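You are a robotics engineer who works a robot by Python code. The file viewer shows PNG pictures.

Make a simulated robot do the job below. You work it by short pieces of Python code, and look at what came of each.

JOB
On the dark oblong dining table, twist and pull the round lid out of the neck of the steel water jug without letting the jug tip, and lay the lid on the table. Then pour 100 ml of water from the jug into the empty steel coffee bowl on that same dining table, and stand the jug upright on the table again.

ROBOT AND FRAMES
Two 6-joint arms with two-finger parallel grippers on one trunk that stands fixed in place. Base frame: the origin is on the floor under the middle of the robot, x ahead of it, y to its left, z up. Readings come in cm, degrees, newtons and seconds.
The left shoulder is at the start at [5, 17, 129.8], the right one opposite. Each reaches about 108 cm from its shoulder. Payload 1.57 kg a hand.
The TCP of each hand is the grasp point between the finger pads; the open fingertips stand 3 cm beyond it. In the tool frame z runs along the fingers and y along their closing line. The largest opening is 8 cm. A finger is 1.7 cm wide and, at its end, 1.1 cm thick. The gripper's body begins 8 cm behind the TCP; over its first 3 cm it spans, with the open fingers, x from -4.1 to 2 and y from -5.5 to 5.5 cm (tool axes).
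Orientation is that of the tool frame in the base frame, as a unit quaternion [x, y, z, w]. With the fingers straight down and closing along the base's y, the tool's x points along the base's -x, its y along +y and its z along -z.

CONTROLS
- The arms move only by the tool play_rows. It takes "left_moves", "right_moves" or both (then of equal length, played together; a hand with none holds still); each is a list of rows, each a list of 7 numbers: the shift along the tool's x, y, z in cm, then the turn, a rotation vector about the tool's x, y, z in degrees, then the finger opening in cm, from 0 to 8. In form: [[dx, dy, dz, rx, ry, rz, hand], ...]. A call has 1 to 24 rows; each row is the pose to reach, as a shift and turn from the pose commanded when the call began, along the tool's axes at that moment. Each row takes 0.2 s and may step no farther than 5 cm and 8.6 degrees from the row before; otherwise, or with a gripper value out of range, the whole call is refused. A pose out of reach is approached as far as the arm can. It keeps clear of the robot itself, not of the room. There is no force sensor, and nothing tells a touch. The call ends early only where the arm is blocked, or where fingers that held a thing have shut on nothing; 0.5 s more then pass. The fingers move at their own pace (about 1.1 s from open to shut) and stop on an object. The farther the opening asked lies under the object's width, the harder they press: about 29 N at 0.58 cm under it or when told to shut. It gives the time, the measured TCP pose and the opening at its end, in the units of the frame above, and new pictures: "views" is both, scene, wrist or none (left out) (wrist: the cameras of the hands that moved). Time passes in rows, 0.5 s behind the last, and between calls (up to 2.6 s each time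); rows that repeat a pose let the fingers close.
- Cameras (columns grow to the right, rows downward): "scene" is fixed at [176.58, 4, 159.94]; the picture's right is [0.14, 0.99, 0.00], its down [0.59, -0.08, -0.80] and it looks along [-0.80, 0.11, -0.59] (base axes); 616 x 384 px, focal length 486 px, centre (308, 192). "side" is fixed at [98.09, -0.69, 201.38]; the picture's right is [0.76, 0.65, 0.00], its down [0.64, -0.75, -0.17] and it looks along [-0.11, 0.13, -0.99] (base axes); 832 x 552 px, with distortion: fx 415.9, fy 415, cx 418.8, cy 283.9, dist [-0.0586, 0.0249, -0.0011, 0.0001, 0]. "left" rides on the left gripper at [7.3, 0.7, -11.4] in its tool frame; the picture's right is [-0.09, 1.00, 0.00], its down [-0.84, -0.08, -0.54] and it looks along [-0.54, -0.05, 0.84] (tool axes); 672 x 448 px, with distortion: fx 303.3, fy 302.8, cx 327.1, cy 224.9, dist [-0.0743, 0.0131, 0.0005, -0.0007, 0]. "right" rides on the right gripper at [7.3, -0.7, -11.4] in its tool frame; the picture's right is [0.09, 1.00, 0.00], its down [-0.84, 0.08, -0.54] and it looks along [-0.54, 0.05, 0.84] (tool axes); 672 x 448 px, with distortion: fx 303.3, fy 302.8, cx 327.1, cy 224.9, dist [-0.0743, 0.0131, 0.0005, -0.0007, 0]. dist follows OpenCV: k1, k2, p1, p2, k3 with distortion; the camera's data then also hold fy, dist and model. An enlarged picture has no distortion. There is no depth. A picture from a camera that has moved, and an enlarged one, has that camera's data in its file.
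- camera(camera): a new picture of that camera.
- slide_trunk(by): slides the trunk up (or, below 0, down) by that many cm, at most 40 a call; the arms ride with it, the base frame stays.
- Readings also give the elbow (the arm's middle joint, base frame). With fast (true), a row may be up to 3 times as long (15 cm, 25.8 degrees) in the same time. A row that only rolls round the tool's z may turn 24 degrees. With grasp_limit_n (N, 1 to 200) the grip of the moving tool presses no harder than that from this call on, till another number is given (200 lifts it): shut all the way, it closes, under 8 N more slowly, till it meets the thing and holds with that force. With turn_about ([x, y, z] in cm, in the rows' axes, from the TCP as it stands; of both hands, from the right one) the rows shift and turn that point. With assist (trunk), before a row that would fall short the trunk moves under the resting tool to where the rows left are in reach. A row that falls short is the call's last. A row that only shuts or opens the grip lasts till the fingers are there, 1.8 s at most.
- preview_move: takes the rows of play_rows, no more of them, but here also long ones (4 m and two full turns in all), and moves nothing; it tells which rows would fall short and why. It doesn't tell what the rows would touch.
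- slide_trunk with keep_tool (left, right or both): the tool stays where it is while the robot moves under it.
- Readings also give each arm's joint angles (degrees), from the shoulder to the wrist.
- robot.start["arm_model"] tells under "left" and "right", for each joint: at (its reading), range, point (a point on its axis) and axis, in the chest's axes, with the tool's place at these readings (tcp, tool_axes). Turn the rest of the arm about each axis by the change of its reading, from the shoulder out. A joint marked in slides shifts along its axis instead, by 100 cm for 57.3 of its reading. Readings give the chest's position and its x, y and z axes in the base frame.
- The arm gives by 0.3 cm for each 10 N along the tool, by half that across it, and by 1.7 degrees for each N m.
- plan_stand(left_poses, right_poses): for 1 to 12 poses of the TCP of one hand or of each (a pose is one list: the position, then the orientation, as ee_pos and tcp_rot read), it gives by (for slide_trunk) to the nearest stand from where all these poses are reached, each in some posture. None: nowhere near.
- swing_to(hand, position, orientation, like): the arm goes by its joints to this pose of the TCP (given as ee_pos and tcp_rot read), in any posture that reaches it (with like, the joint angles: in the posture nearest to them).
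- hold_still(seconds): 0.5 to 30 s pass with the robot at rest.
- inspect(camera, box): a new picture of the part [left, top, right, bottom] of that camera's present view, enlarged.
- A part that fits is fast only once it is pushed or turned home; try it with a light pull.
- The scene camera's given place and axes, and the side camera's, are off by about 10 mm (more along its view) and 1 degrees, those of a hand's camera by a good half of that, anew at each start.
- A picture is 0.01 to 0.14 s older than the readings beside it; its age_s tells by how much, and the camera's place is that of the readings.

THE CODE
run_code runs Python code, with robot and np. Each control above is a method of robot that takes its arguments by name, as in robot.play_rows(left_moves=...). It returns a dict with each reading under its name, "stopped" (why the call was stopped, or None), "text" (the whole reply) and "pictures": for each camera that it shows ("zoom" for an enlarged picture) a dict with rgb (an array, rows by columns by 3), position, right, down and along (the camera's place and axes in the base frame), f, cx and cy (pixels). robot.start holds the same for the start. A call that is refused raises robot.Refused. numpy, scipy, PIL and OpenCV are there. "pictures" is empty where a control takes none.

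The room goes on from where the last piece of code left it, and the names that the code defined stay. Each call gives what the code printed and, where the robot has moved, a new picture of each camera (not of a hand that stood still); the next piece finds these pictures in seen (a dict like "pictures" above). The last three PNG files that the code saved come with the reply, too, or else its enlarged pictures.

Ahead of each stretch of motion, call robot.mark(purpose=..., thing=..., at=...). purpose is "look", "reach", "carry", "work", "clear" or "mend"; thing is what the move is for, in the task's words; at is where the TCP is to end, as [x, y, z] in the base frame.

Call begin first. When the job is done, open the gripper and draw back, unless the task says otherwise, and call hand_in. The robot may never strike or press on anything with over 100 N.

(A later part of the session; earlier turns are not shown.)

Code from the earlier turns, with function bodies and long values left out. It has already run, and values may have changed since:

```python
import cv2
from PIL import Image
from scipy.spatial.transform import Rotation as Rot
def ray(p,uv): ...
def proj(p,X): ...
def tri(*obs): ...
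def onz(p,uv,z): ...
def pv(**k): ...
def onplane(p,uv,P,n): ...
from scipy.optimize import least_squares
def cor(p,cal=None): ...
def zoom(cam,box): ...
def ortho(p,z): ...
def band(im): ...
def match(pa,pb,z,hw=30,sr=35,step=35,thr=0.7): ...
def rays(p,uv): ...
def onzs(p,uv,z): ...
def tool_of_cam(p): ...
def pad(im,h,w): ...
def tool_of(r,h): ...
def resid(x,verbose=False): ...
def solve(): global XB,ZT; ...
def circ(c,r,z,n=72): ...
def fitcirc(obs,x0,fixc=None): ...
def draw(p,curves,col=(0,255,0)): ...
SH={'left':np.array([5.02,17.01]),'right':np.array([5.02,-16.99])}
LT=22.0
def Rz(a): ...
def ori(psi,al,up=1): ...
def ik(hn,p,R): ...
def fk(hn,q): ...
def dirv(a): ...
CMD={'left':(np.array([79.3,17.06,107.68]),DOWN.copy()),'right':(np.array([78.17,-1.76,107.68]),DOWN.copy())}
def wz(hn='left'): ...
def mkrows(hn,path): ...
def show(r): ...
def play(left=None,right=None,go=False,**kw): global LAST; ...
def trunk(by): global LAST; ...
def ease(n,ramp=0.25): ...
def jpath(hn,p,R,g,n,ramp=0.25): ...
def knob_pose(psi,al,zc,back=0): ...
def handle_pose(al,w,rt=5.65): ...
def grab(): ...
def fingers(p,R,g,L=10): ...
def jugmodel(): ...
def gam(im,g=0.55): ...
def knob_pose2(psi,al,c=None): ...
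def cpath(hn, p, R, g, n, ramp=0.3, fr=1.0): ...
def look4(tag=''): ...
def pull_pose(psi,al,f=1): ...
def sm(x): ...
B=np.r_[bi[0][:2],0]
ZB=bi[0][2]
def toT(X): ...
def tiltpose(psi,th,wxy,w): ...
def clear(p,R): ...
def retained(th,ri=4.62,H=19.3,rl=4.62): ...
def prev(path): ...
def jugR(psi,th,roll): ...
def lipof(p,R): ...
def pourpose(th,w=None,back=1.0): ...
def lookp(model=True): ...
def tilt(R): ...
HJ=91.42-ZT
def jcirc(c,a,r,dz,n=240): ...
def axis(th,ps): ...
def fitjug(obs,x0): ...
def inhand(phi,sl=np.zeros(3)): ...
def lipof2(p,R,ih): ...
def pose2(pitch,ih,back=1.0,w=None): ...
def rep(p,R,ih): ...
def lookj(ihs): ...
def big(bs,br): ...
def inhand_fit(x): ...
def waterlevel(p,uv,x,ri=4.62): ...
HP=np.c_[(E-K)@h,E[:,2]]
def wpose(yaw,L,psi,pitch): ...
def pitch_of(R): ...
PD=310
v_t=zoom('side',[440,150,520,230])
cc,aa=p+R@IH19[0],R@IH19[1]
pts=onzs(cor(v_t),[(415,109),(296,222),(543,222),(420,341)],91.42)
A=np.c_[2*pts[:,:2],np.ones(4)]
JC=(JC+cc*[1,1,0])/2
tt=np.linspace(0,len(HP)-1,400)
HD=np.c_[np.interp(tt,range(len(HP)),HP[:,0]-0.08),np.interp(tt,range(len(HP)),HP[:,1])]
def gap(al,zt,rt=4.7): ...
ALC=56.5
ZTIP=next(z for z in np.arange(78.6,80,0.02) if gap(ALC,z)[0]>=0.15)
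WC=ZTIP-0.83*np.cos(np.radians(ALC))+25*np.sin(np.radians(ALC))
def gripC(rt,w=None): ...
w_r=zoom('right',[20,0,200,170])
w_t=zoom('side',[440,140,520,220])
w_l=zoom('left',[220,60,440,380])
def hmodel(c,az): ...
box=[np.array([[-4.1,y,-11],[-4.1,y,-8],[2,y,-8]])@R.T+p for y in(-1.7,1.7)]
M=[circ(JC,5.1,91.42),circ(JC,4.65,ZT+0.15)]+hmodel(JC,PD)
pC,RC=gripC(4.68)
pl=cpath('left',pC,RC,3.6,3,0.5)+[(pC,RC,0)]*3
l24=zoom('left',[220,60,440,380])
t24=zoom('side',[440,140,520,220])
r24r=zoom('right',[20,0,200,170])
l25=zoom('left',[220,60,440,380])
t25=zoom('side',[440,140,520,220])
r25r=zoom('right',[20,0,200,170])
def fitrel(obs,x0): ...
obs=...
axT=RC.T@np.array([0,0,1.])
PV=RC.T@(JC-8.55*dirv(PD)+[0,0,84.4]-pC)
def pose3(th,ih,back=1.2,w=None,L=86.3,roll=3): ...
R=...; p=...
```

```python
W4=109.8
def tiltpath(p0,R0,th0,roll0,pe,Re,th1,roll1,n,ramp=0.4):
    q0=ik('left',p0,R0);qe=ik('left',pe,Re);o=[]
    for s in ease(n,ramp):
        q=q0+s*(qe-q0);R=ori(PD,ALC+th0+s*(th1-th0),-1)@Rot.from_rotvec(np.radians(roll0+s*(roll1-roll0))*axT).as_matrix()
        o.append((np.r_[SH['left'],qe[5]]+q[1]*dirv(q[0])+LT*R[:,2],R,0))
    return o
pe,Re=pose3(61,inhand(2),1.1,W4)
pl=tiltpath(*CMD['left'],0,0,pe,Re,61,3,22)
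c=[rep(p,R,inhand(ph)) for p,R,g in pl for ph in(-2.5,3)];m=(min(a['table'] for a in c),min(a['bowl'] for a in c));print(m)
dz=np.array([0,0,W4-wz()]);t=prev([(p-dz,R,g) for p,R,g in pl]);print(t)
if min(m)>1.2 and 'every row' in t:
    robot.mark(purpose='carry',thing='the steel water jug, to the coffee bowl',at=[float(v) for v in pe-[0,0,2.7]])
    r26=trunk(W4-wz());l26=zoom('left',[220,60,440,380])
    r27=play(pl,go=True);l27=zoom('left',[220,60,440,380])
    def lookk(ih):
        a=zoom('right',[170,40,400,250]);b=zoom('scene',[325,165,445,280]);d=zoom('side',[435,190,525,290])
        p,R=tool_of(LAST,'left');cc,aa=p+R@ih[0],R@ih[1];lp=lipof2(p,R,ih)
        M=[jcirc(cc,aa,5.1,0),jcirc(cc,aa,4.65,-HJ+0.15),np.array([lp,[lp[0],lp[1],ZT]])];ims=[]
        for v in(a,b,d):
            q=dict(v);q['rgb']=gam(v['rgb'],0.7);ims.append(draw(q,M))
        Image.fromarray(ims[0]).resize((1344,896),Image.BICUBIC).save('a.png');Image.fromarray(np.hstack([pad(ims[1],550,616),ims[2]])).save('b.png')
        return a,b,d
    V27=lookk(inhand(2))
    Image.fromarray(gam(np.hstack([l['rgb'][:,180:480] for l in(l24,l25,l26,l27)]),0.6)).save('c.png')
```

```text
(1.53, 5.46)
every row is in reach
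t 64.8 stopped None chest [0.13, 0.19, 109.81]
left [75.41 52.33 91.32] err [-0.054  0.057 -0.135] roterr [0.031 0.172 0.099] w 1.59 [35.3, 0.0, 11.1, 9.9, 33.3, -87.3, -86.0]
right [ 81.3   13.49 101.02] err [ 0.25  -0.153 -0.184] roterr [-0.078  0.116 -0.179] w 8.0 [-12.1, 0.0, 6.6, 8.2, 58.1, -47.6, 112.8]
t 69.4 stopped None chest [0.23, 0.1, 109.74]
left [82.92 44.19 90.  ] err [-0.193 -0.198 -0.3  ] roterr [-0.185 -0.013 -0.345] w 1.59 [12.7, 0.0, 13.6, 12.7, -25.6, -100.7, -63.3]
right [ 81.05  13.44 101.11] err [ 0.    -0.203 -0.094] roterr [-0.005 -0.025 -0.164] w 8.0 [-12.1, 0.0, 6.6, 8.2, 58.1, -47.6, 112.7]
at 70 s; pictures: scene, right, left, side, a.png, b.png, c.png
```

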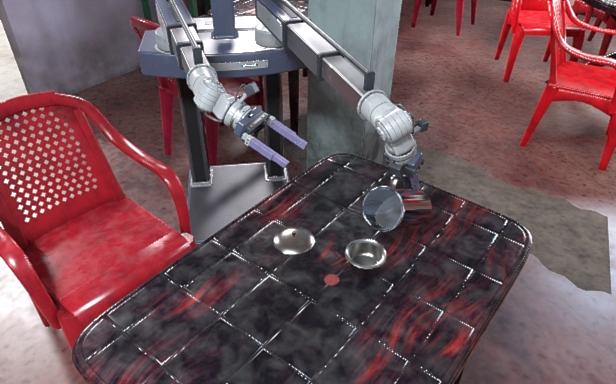

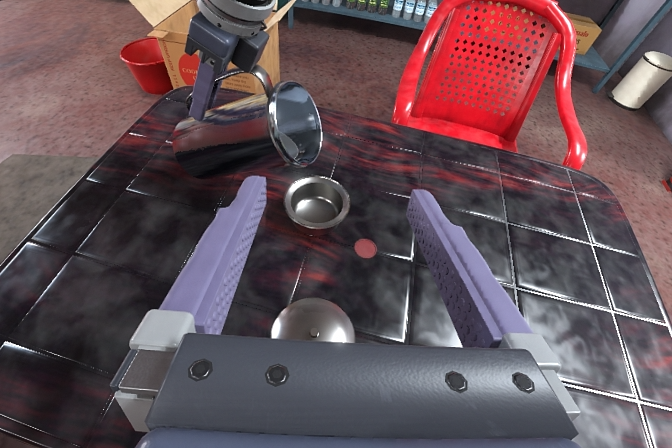

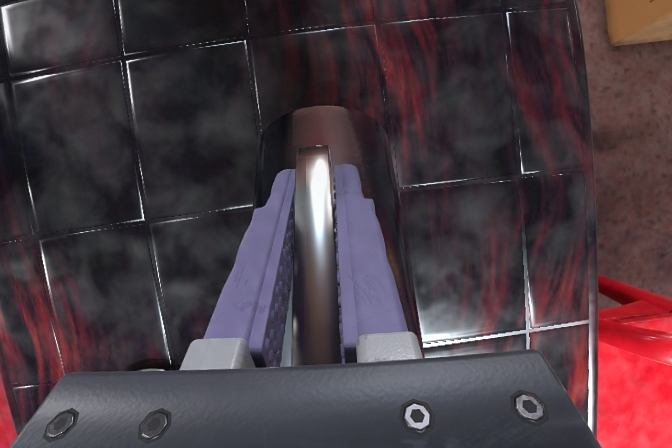

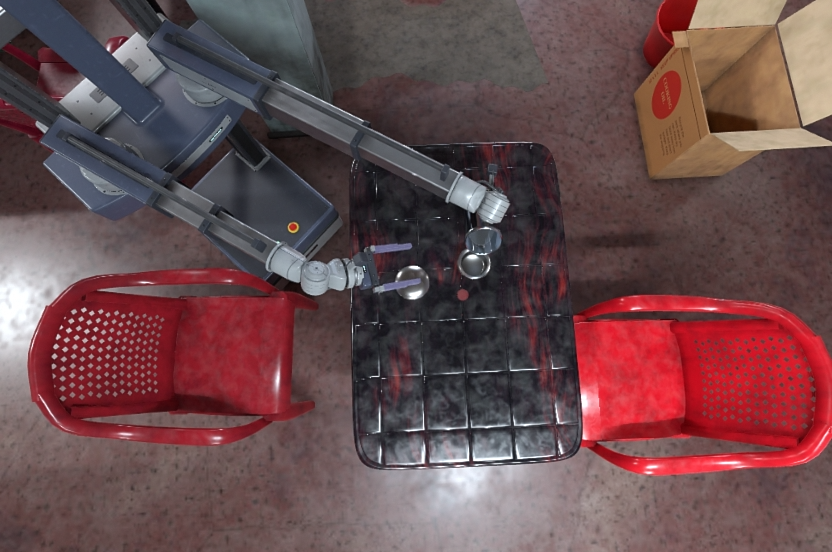

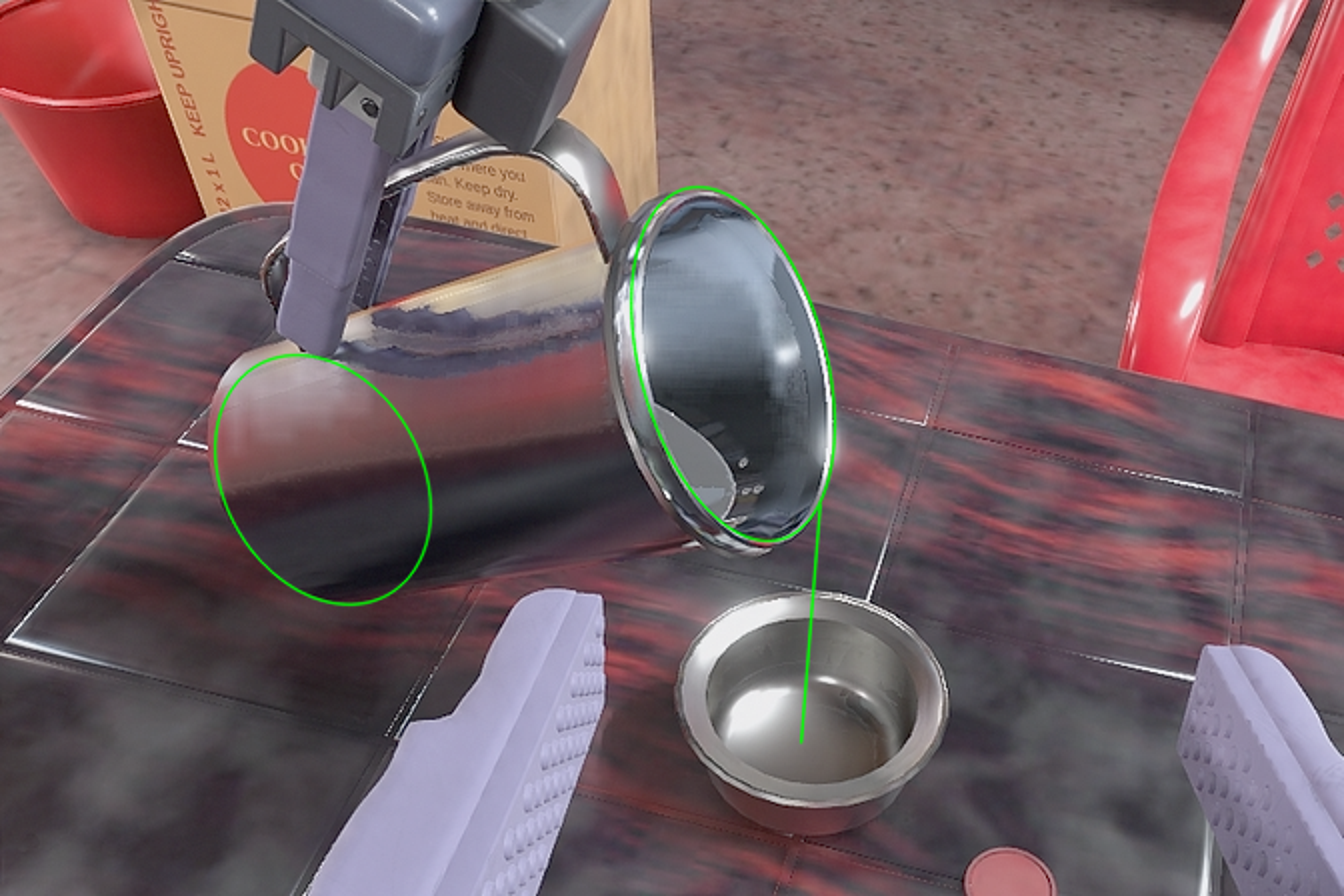

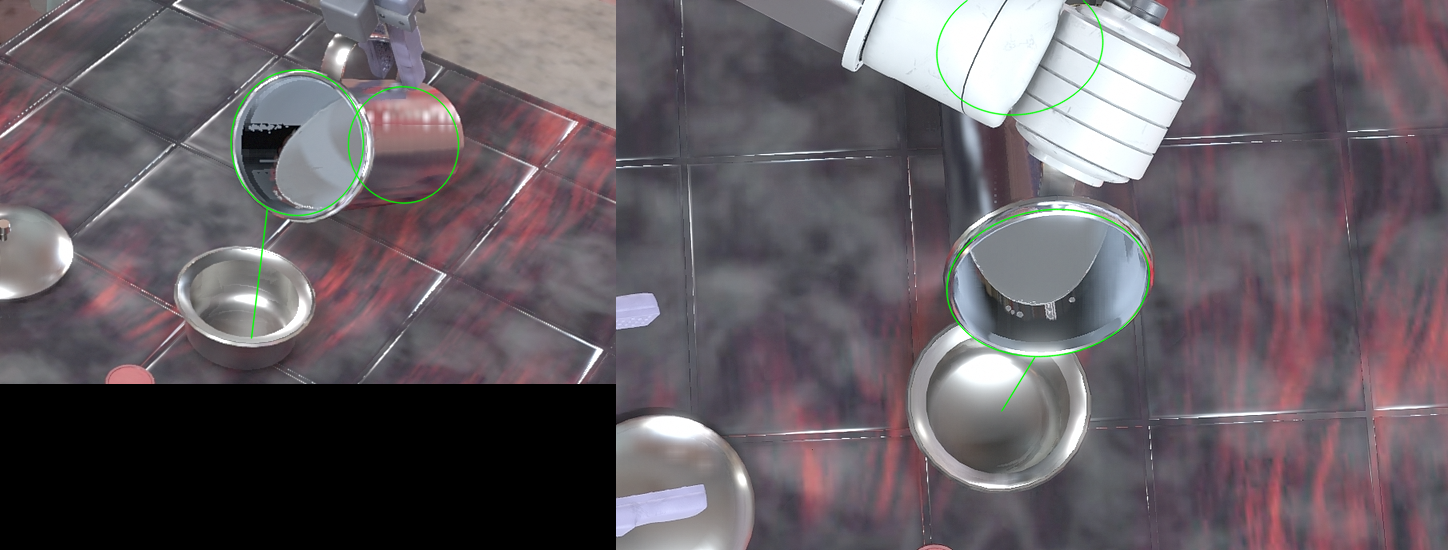

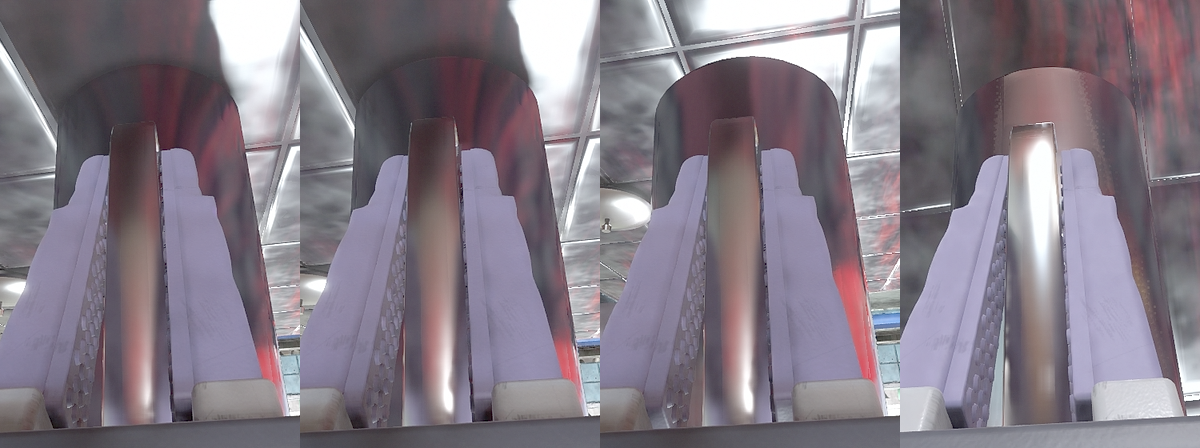

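```python
PHI=1.5
def jugx(phi=None):
    ih=inhand(PHI if phi is None else phi);p,R=tool_of(LAST,'left');a=R@ih[1]
    return np.r_[p+R@ih[0],np.degrees(np.arccos(a[2])),np.degrees(np.arctan2(a[1],a[0]))]
xx=jugx();print(xx,waterlevel(V27[2],[(414,304),(356,250),(380,288),(460,285),(490,232)],xx),rep(*tool_of(LAST,'left'),inhand(PHI)))
def zlevel(v):return ZT+0.15+(v+7.3)/51.6
def lookb():
    a=zoom('right',[262,125,372,235]);b=zoom('scene',[335,205,405,275]);d=zoom('side',[445,225,510,285]);raw=[];ov=[]
    for v in(a,b,d):
        q=dict(v);q['rgb']=gam(v['rgb'],0.8);H,W=q['rgb'].shape[:2];x0=(W-H)//2
        raw.append(cv2.resize(q['rgb'][:,x0:x0+H],(660,660),interpolation=cv2.INTER_CUBIC))
    Image.fromarray(np.hstack(raw)).save('a.png');print('tilt',jugx()[3].round(2),rep(*tool_of(LAST,'left'),inhand(PHI)))
    return a,b,d
TH=61
def tiltto(th,n,hold=0):
    global TH
    pl=[(*pose3(TH+s*(th-TH),inhand(2),1.1),0) for s in ease(n,0.4)];pl+=[pl[-1]]*hold
    t=prev(pl)
    if 'every row' not in t:print(t);return
    r=play(pl,go=True);TH=th;return r
robot.mark(purpose='work',thing='pour 100 ml of water from the jug into the steel coffee bowl',at=[float(v) for v in pose3(69.5,inhand(2),1.1,W4-2.6)[0]])
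r28=trunk(-2.6)
r29=tiltto(64.5,8)
V29=lookb()
```

```text
[ 91.314  34.622  89.273  59.352 -50.372] (np.float64(83.5970726390864), np.float64(547.5007104684697), array([-0.02, -0.18, -0.05,  0.08,  0.13])) {'tilt': 59.4, 'along': -0.54, 'side': 0.79, 'z': 84.84, 'table': 3.34, 'bowl': 5.19}
t 71.4 stopped None chest [0.19, 0.12, 107.39]
left [83.04 44.07 87.78] err [-0.073 -0.318  0.08 ] roterr [-0.185 -0.013 -0.345] w 1.59 [12.7, 0.0, 13.6, 12.8, -25.5, -100.7, -63.3]
right [81.09 13.45 98.59] err [ 0.04  -0.193 -0.014] roterr [-0.279  0.227  0.049] w 8.0 [-12.1, 0.0, 6.6, 8.2, 57.7, -47.7, 113.0]
t 73.5 stopped None chest [0.19, 0.12, 107.38]
left [82.69 43.83 88.34] err [ 0.039 -0.133 -0.017] roterr [-0.004  0.045 -0.162] w 1.59 [11.8, 0.0, 13.6, 12.8, -28.7, -102.5, -63.2]
right [81.1  13.46 98.58] err [ 0.05  -0.183 -0.024] roterr [-0.279  0.227  0.049] w 8.0 [-12.1, 0.0, 6.6, 8.2, 57.7, -47.7, 113.0]
tilt 63.03 {'tilt': 63.0, 'along': -0.78, 'side': 0.43, 'z': 82.21, 'table': 1.82, 'bowl': 3.47}
at 74 s; pictures: scene, right, left, side, a.png
```

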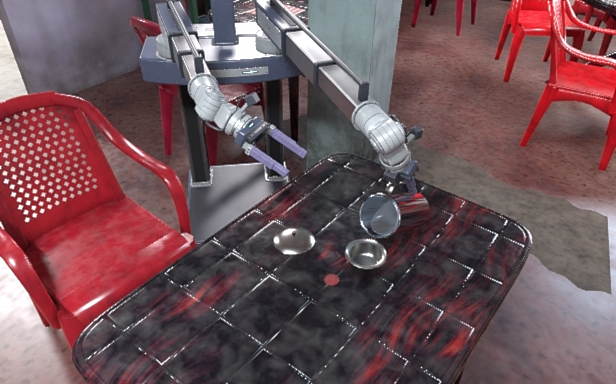

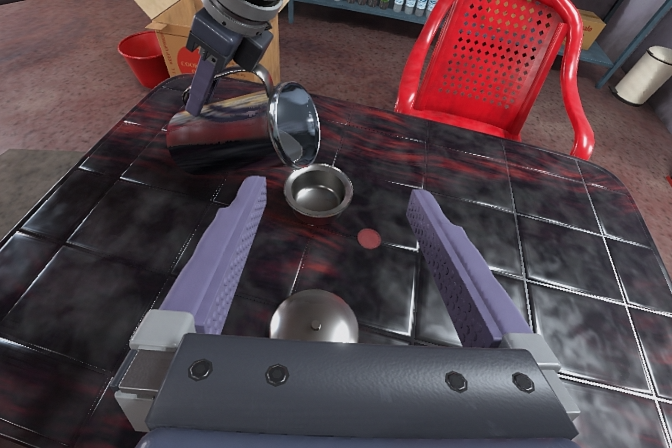

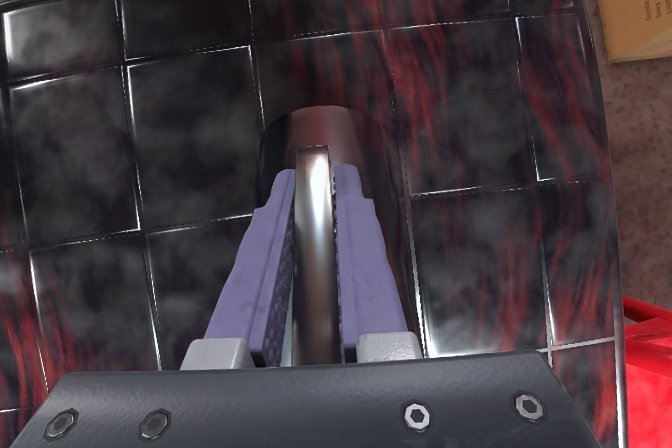

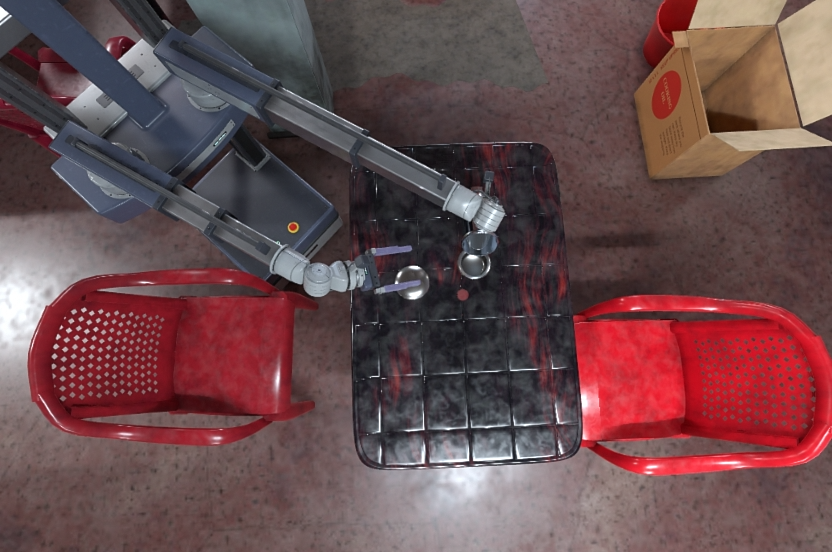

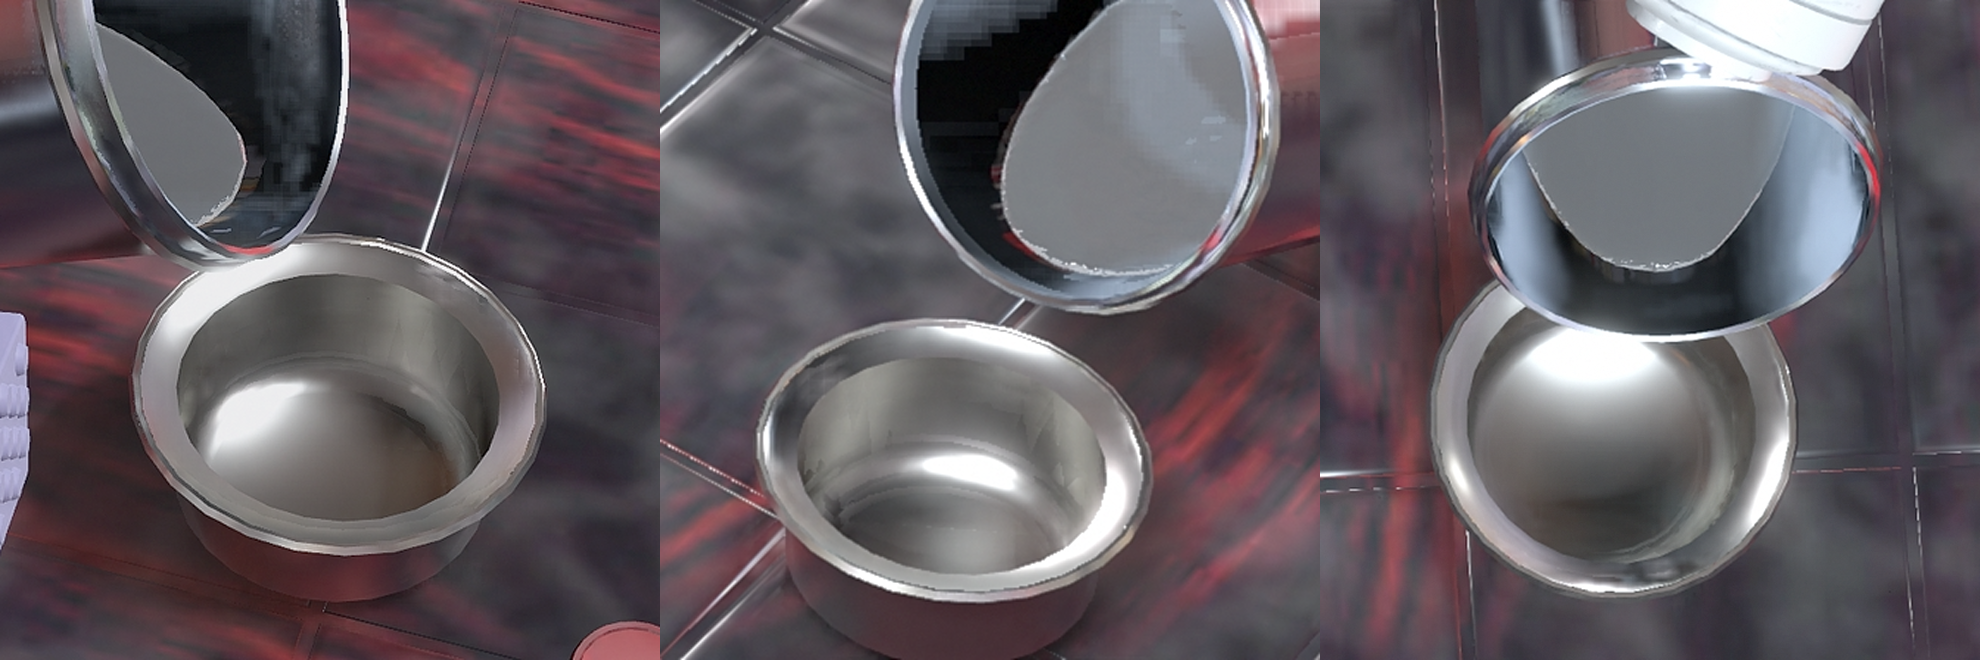

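```python
ST=np.array([64.5,1.1,86.3,3])
def tiltto(st,n,hold=0,ramp=0.4):
    global ST
    st=np.array(st,float);pl=[]
    for s in ease(n,ramp):
        u=ST+s*(st-ST);pl.append((*pose3(u[0],inhand(2),u[1],None,u[2],u[3]),0))
    pl+=[pl[-1]]*hold
    t=prev(pl)
    if 'every row' not in t:print(t);return
    r=play(pl,go=True);ST=st;return r
r30=tiltto([69,1.0,86.35,4],10)
V30=lookb()
```

```text
t 76.4 stopped None chest [0.19, 0.11, 107.38]
left [82.33 43.07 89.44] err [ 0.012 -0.207  0.123] roterr [-0.033 -0.017 -0.321] w 1.59 [10.4, 0.0, 13.6, 12.8, -33.0, -104.5, -62.4]
right [81.11 13.45 98.58] err [ 0.06  -0.193 -0.024] roterr [-0.279  0.227  0.049] w 8.0 [-12.1, 0.0, 6.6, 8.2, 57.7, -47.7, 113.0]
tilt 67.47 {'tilt': 67.5, 'along': -0.95, 'side': -0.26, 'z': 82.17, 'table': 3.17, 'bowl': 4.04}
at 78 s; pictures: scene, left, side, a.png
```

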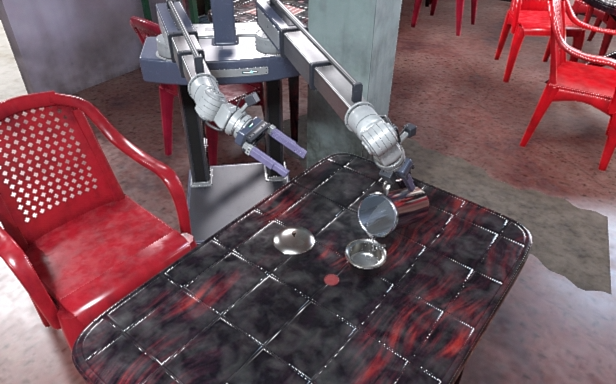

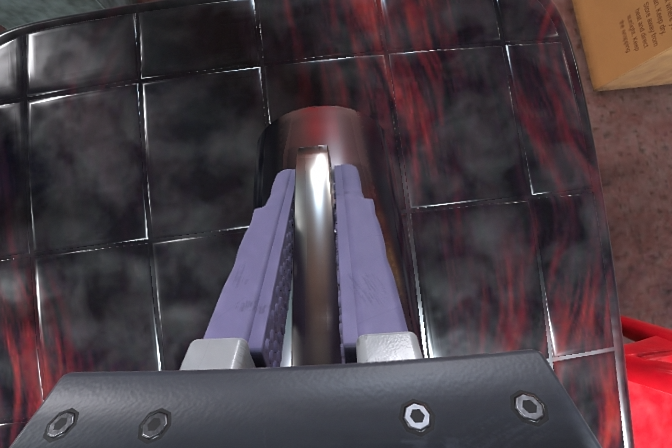

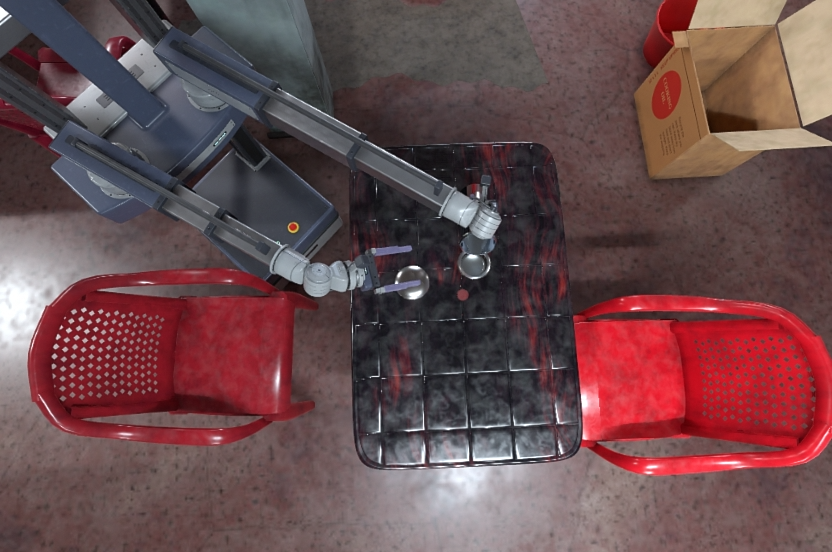

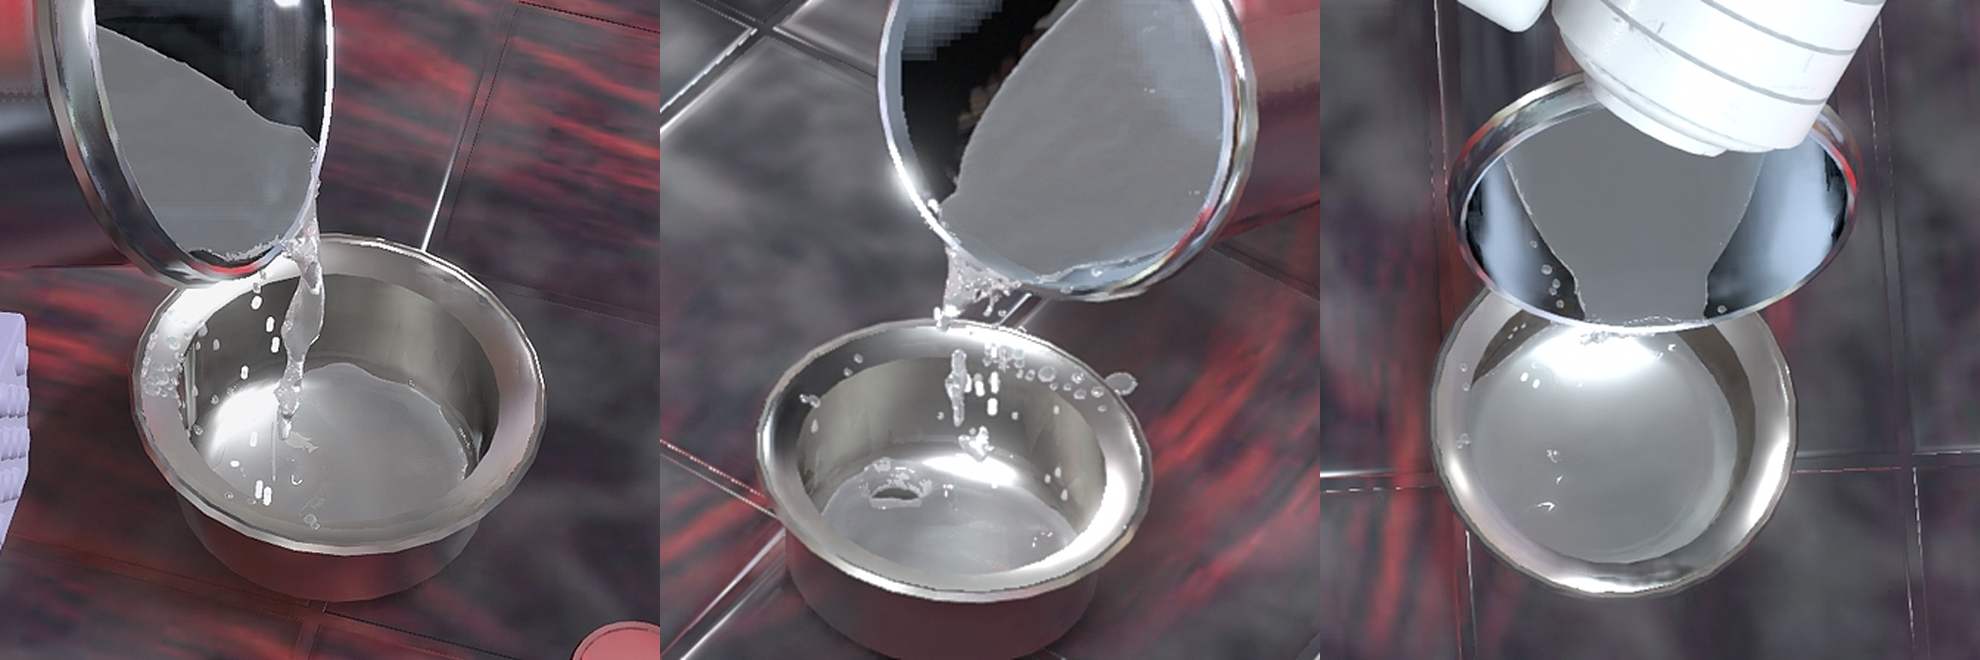

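```python
V31=lookb()
def levels(V,vs=(25,50,100)):
    out=[]
    for v in V[:2]:
        q=dict(v);q['rgb']=cv2.resize(gam(v['rgb'],0.8),None,fx=2,fy=2,interpolation=cv2.INTER_CUBIC);q['f']*=2;q['cx']*=2;q['cy']*=2
        im=draw(q,[circ(B,4.06,ZB)]+[circ(B,4.04,zlevel(x)) for x in vs]);u,w=proj(cor(q),B+[0,0,76])[0].astype(int)
        im=np.pad(im,((400,400),(400,400),(0,0)));out.append(im[w+400-350:w+400+250,u+400-350:u+400+350])
    Image.fromarray(np.hstack(out)).save('b.png')
levels(V31)
print(robot.inspect(camera='scene',box=[350,215,430,270])['text'])
```

```text
tilt 67.47 {'tilt': 67.5, 'along': -0.95, 'side': -0.26, 'z': 82.17, 'table': 3.17, 'bowl': 4.04}
6.98 times; it has an f, cx and cy of its own
at 84 s; pictures: a.png, b.png
```

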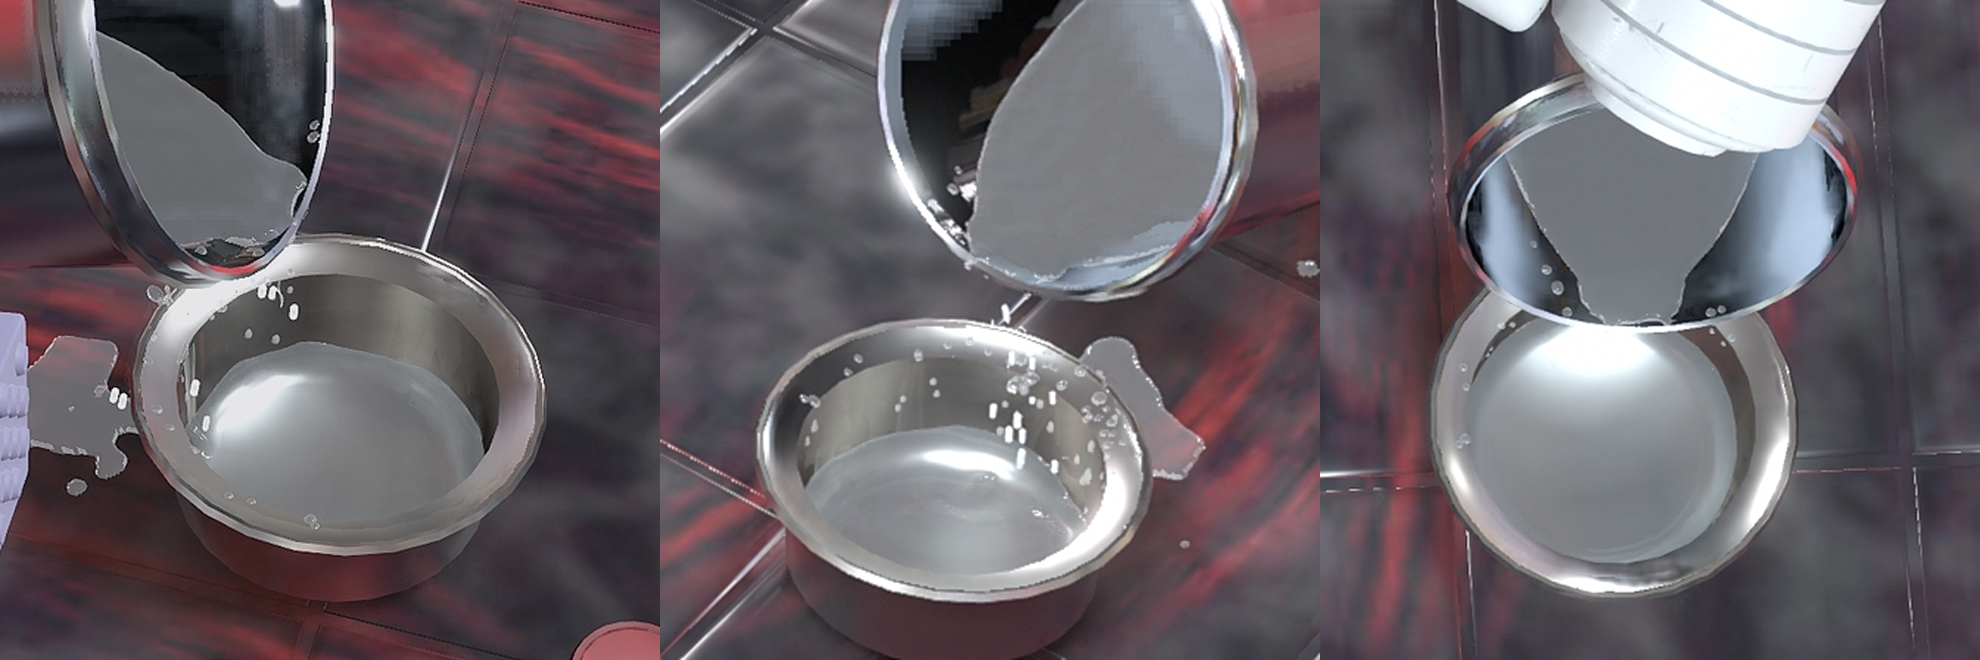

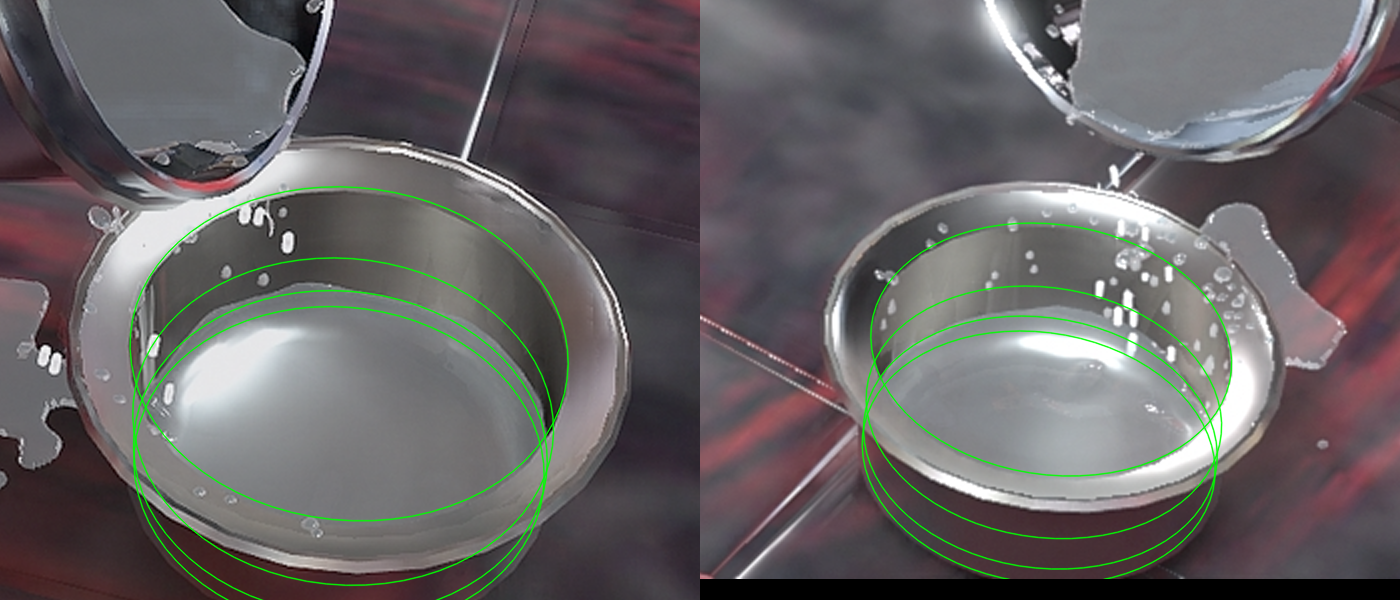

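```python
def tiltseq(keys):
    global ST
    pl=[];s0=ST.copy()
    for st,n in keys:
        st=np.array(st,float)
        for s in ease(n,0.4):
            u=s0+s*(st-s0);pl.append((*pose3(u[0],inhand(2),u[1],None,u[2],u[3]),0))
        s0=st
    return pl,s0
pl,s1=tiltseq([([65.8,-1.0,86.2,6],4)])
r32=play(pl,go=True);ST=s1
```

```text
t 88.8 stopped None chest [0.19, 0.11, 107.38]
left [83.26 41.77 88.65] err [-0.035 -0.128 -0.015] roterr [ 0.097  0.116 -0.055] w 1.59 [9.8, 0.0, 13.6, 12.8, -30.4, -102.6, -59.2]
right [81.1  13.45 98.58] err [ 0.05  -0.193 -0.024] roterr [-0.279  0.227  0.049] w 8.0 [-12.1, 0.0, 6.6, 8.2, 57.7, -47.7, 113.0]
at 89 s; pictures: scene, left, side
```

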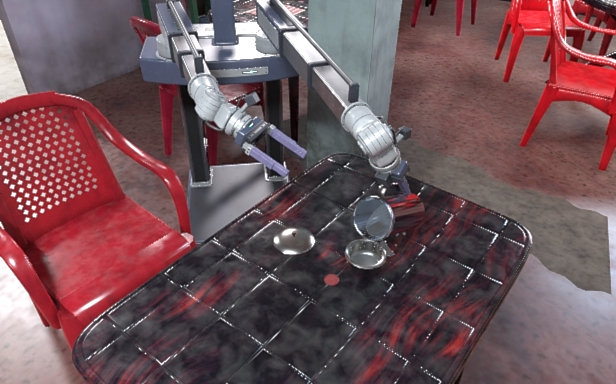

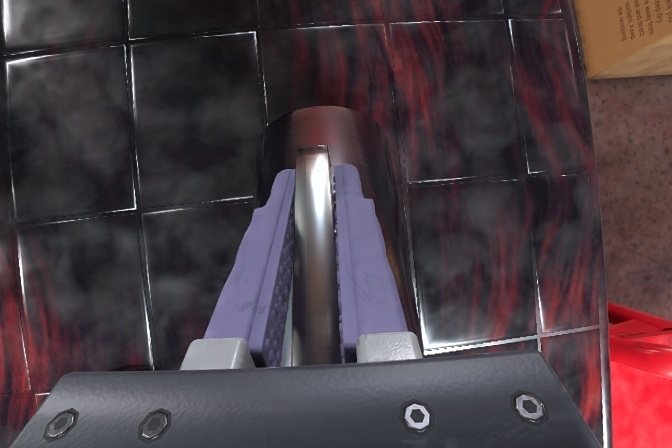

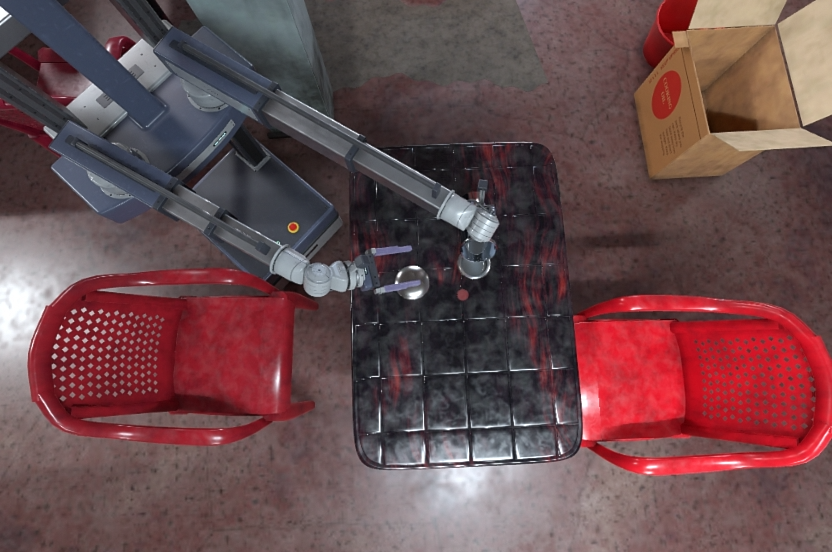

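```python
V33=lookb();levels(V33,(50,100))
sp1=zoom('scene',[345,205,435,275]);sp2=zoom('right',[180,120,360,240])
Image.fromarray(gam(np.hstack([pad(sp1['rgb'],448,616),sp2['rgb']]),0.7)).save('c.png')
```

```text
tilt 64.46 {'tilt': 64.5, 'along': 1.0, 'side': -0.08, 'z': 82.17, 'table': 2.23, 'bowl': 2.83}
at 90 s; pictures: a.png, b.png, c.png
```

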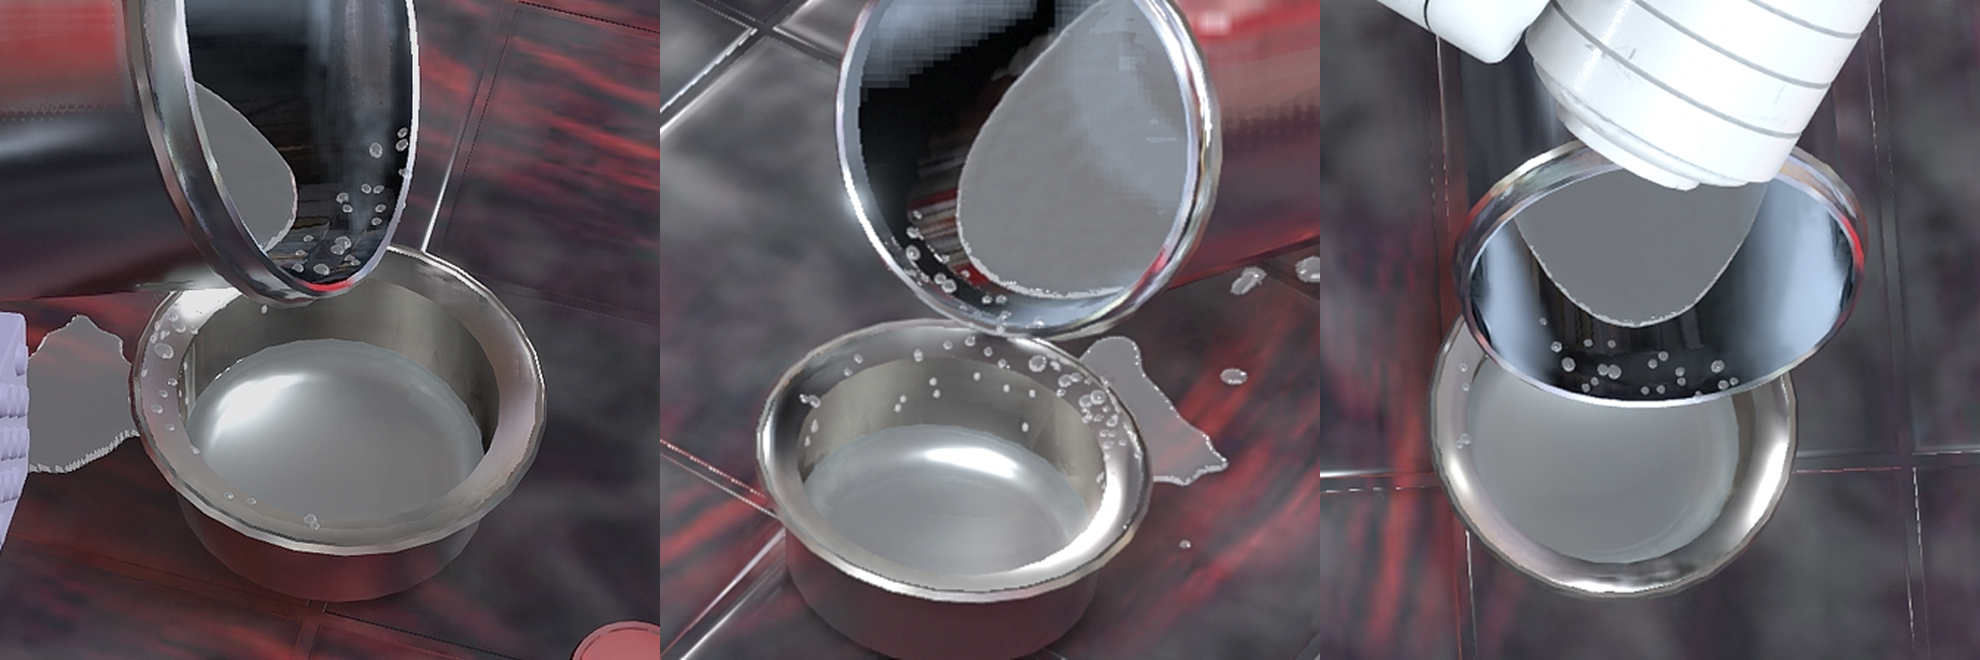

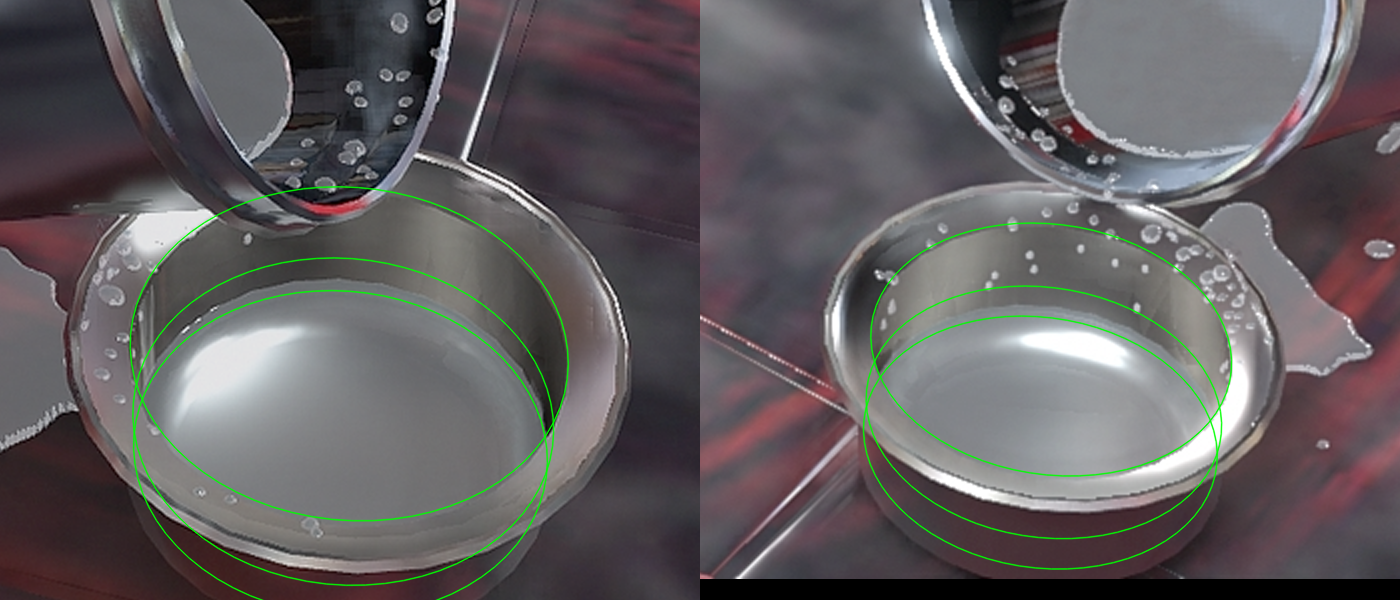

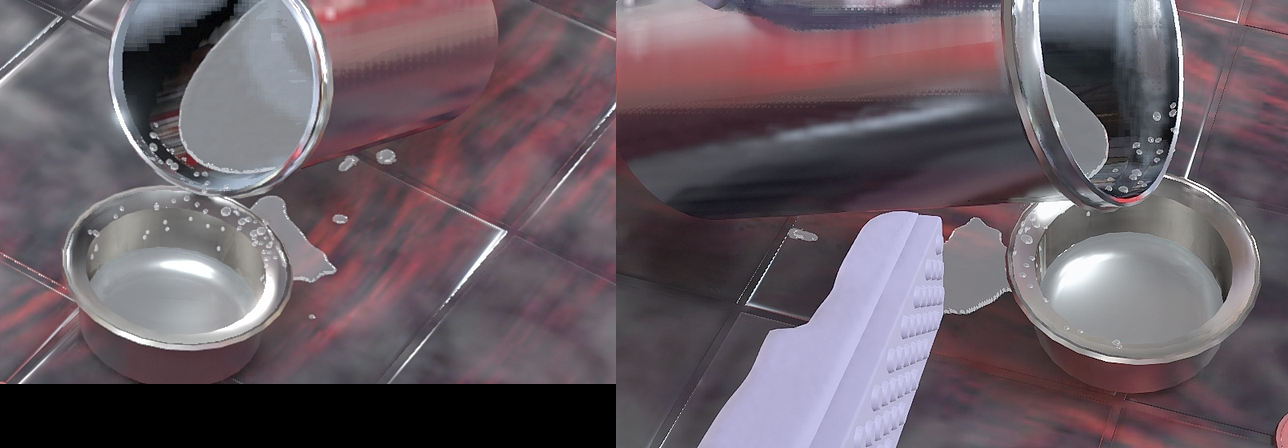

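```python
def uncrop(v,pts):
    H,W=v['rgb'].shape[:2];return np.array(pts,float)*H/660+[(W-H)//2,0]
def jugx_r(r):
    ih=inhand(PHI);p,R=tool_of(r,'left');a=R@ih[1]
    return np.r_[p+R@ih[0],np.degrees(np.arccos(a[2])),np.degrees(np.arctan2(a[1],a[0]))]
def jugvol(V,r,wpts,rpts,th=None):
    x=jugx_r(r)
    if th:x[3]=th
    a=axis(*x[3:]);out=[]
    for v,wp,rp in zip(V,wpts,rpts):
        q=cor(v);oo,d=rays(q,uncrop(v,rp))
        def f(u):
            c=x[:3]+u[0]*q['right']+u[1]*q['down'];X=jcirc(c,a,5.1,0,3000)
            return [np.linalg.norm(np.cross(X-oo,di),axis=1).min() for di in d]
        u=least_squares(f,[0.01,0.01],diff_step=None).x;xs=x.copy();xs[:3]+=u[0]*q['right']+u[1]*q['down']
        z=waterlevel(v,uncrop(v,wp),xs)[0];t=np.radians(x[3]);ell=19.3-(xs[2]-4.62*np.sin(t)-z)/np.cos(t)
        out.append(retained(x[3],H=ell))
    return np.round(out)
w29=[[(100,27),(160,60),(215,105),(243,145),(244,175),(228,205),(200,222)],[(445,8),(390,70),(355,130),(341,190),(355,235),(395,263),(450,274)],[(207,155),(235,210),(275,255),(330,269),(385,258),(425,215),(462,140)]]
w33=[[(197,82),(240,115),(280,152),(297,195),(290,225),(265,248)],[(390,40),(340,100),(308,155),(297,205),(310,255),(350,285),(410,297)],[(198,222),(228,270),(265,310),(315,326),(365,312),(405,268),(435,210)]]
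q29=[[(346,70),(250,250),(315,205)],[(238,100),(430,305),(290,235)],[(345,337),(163,212),(550,205)]]
q33=[[(416,90),(325,288),(385,240)],[(181,120),(370,328),(232,258)],[(325,403),(147,275),(535,265)]]
a_=jugvol(V29,r29,w29,q29);b_=jugvol(V33,r32,w33,q33);print(a_,b_,a_-b_)
def bowlvol(v,wp,rp):
    q=cor(v);pts=onzs(q,uncrop(v,rp),ZB);c=least_squares(lambda c:np.hypot(*(pts[:,:2]-c).T)-4.06,B[:2]).x
    z=least_squares(lambda z:np.hypot(*(onzs(q,uncrop(v,wp),z[0])[:,:2]-c).T)-4.06,[73.5]).x[0]
    return round(z,2),round((z-ZT-0.15)*51.6-7.3,1)
RIMR=[(177,385),(499,405),(380,277),(340,520)];RIMS=[(137,455),(446,470),(290,357),(300,573)]
print(bowlvol(V33[0],[(240,359),(320,340),(400,352),(455,385)],RIMR),bowlvol(V33[1],[(190,445),(280,424),(360,438)],RIMS))
levels(V30,(25,50))
```

```text
[555. 579. 563.] [498. 511. 497.] [57. 68. 66.]
(np.float64(73.6), np.float64(71.7)) (np.float64(73.66), np.float64(74.9))
at 90 s; pictures: b.png
```

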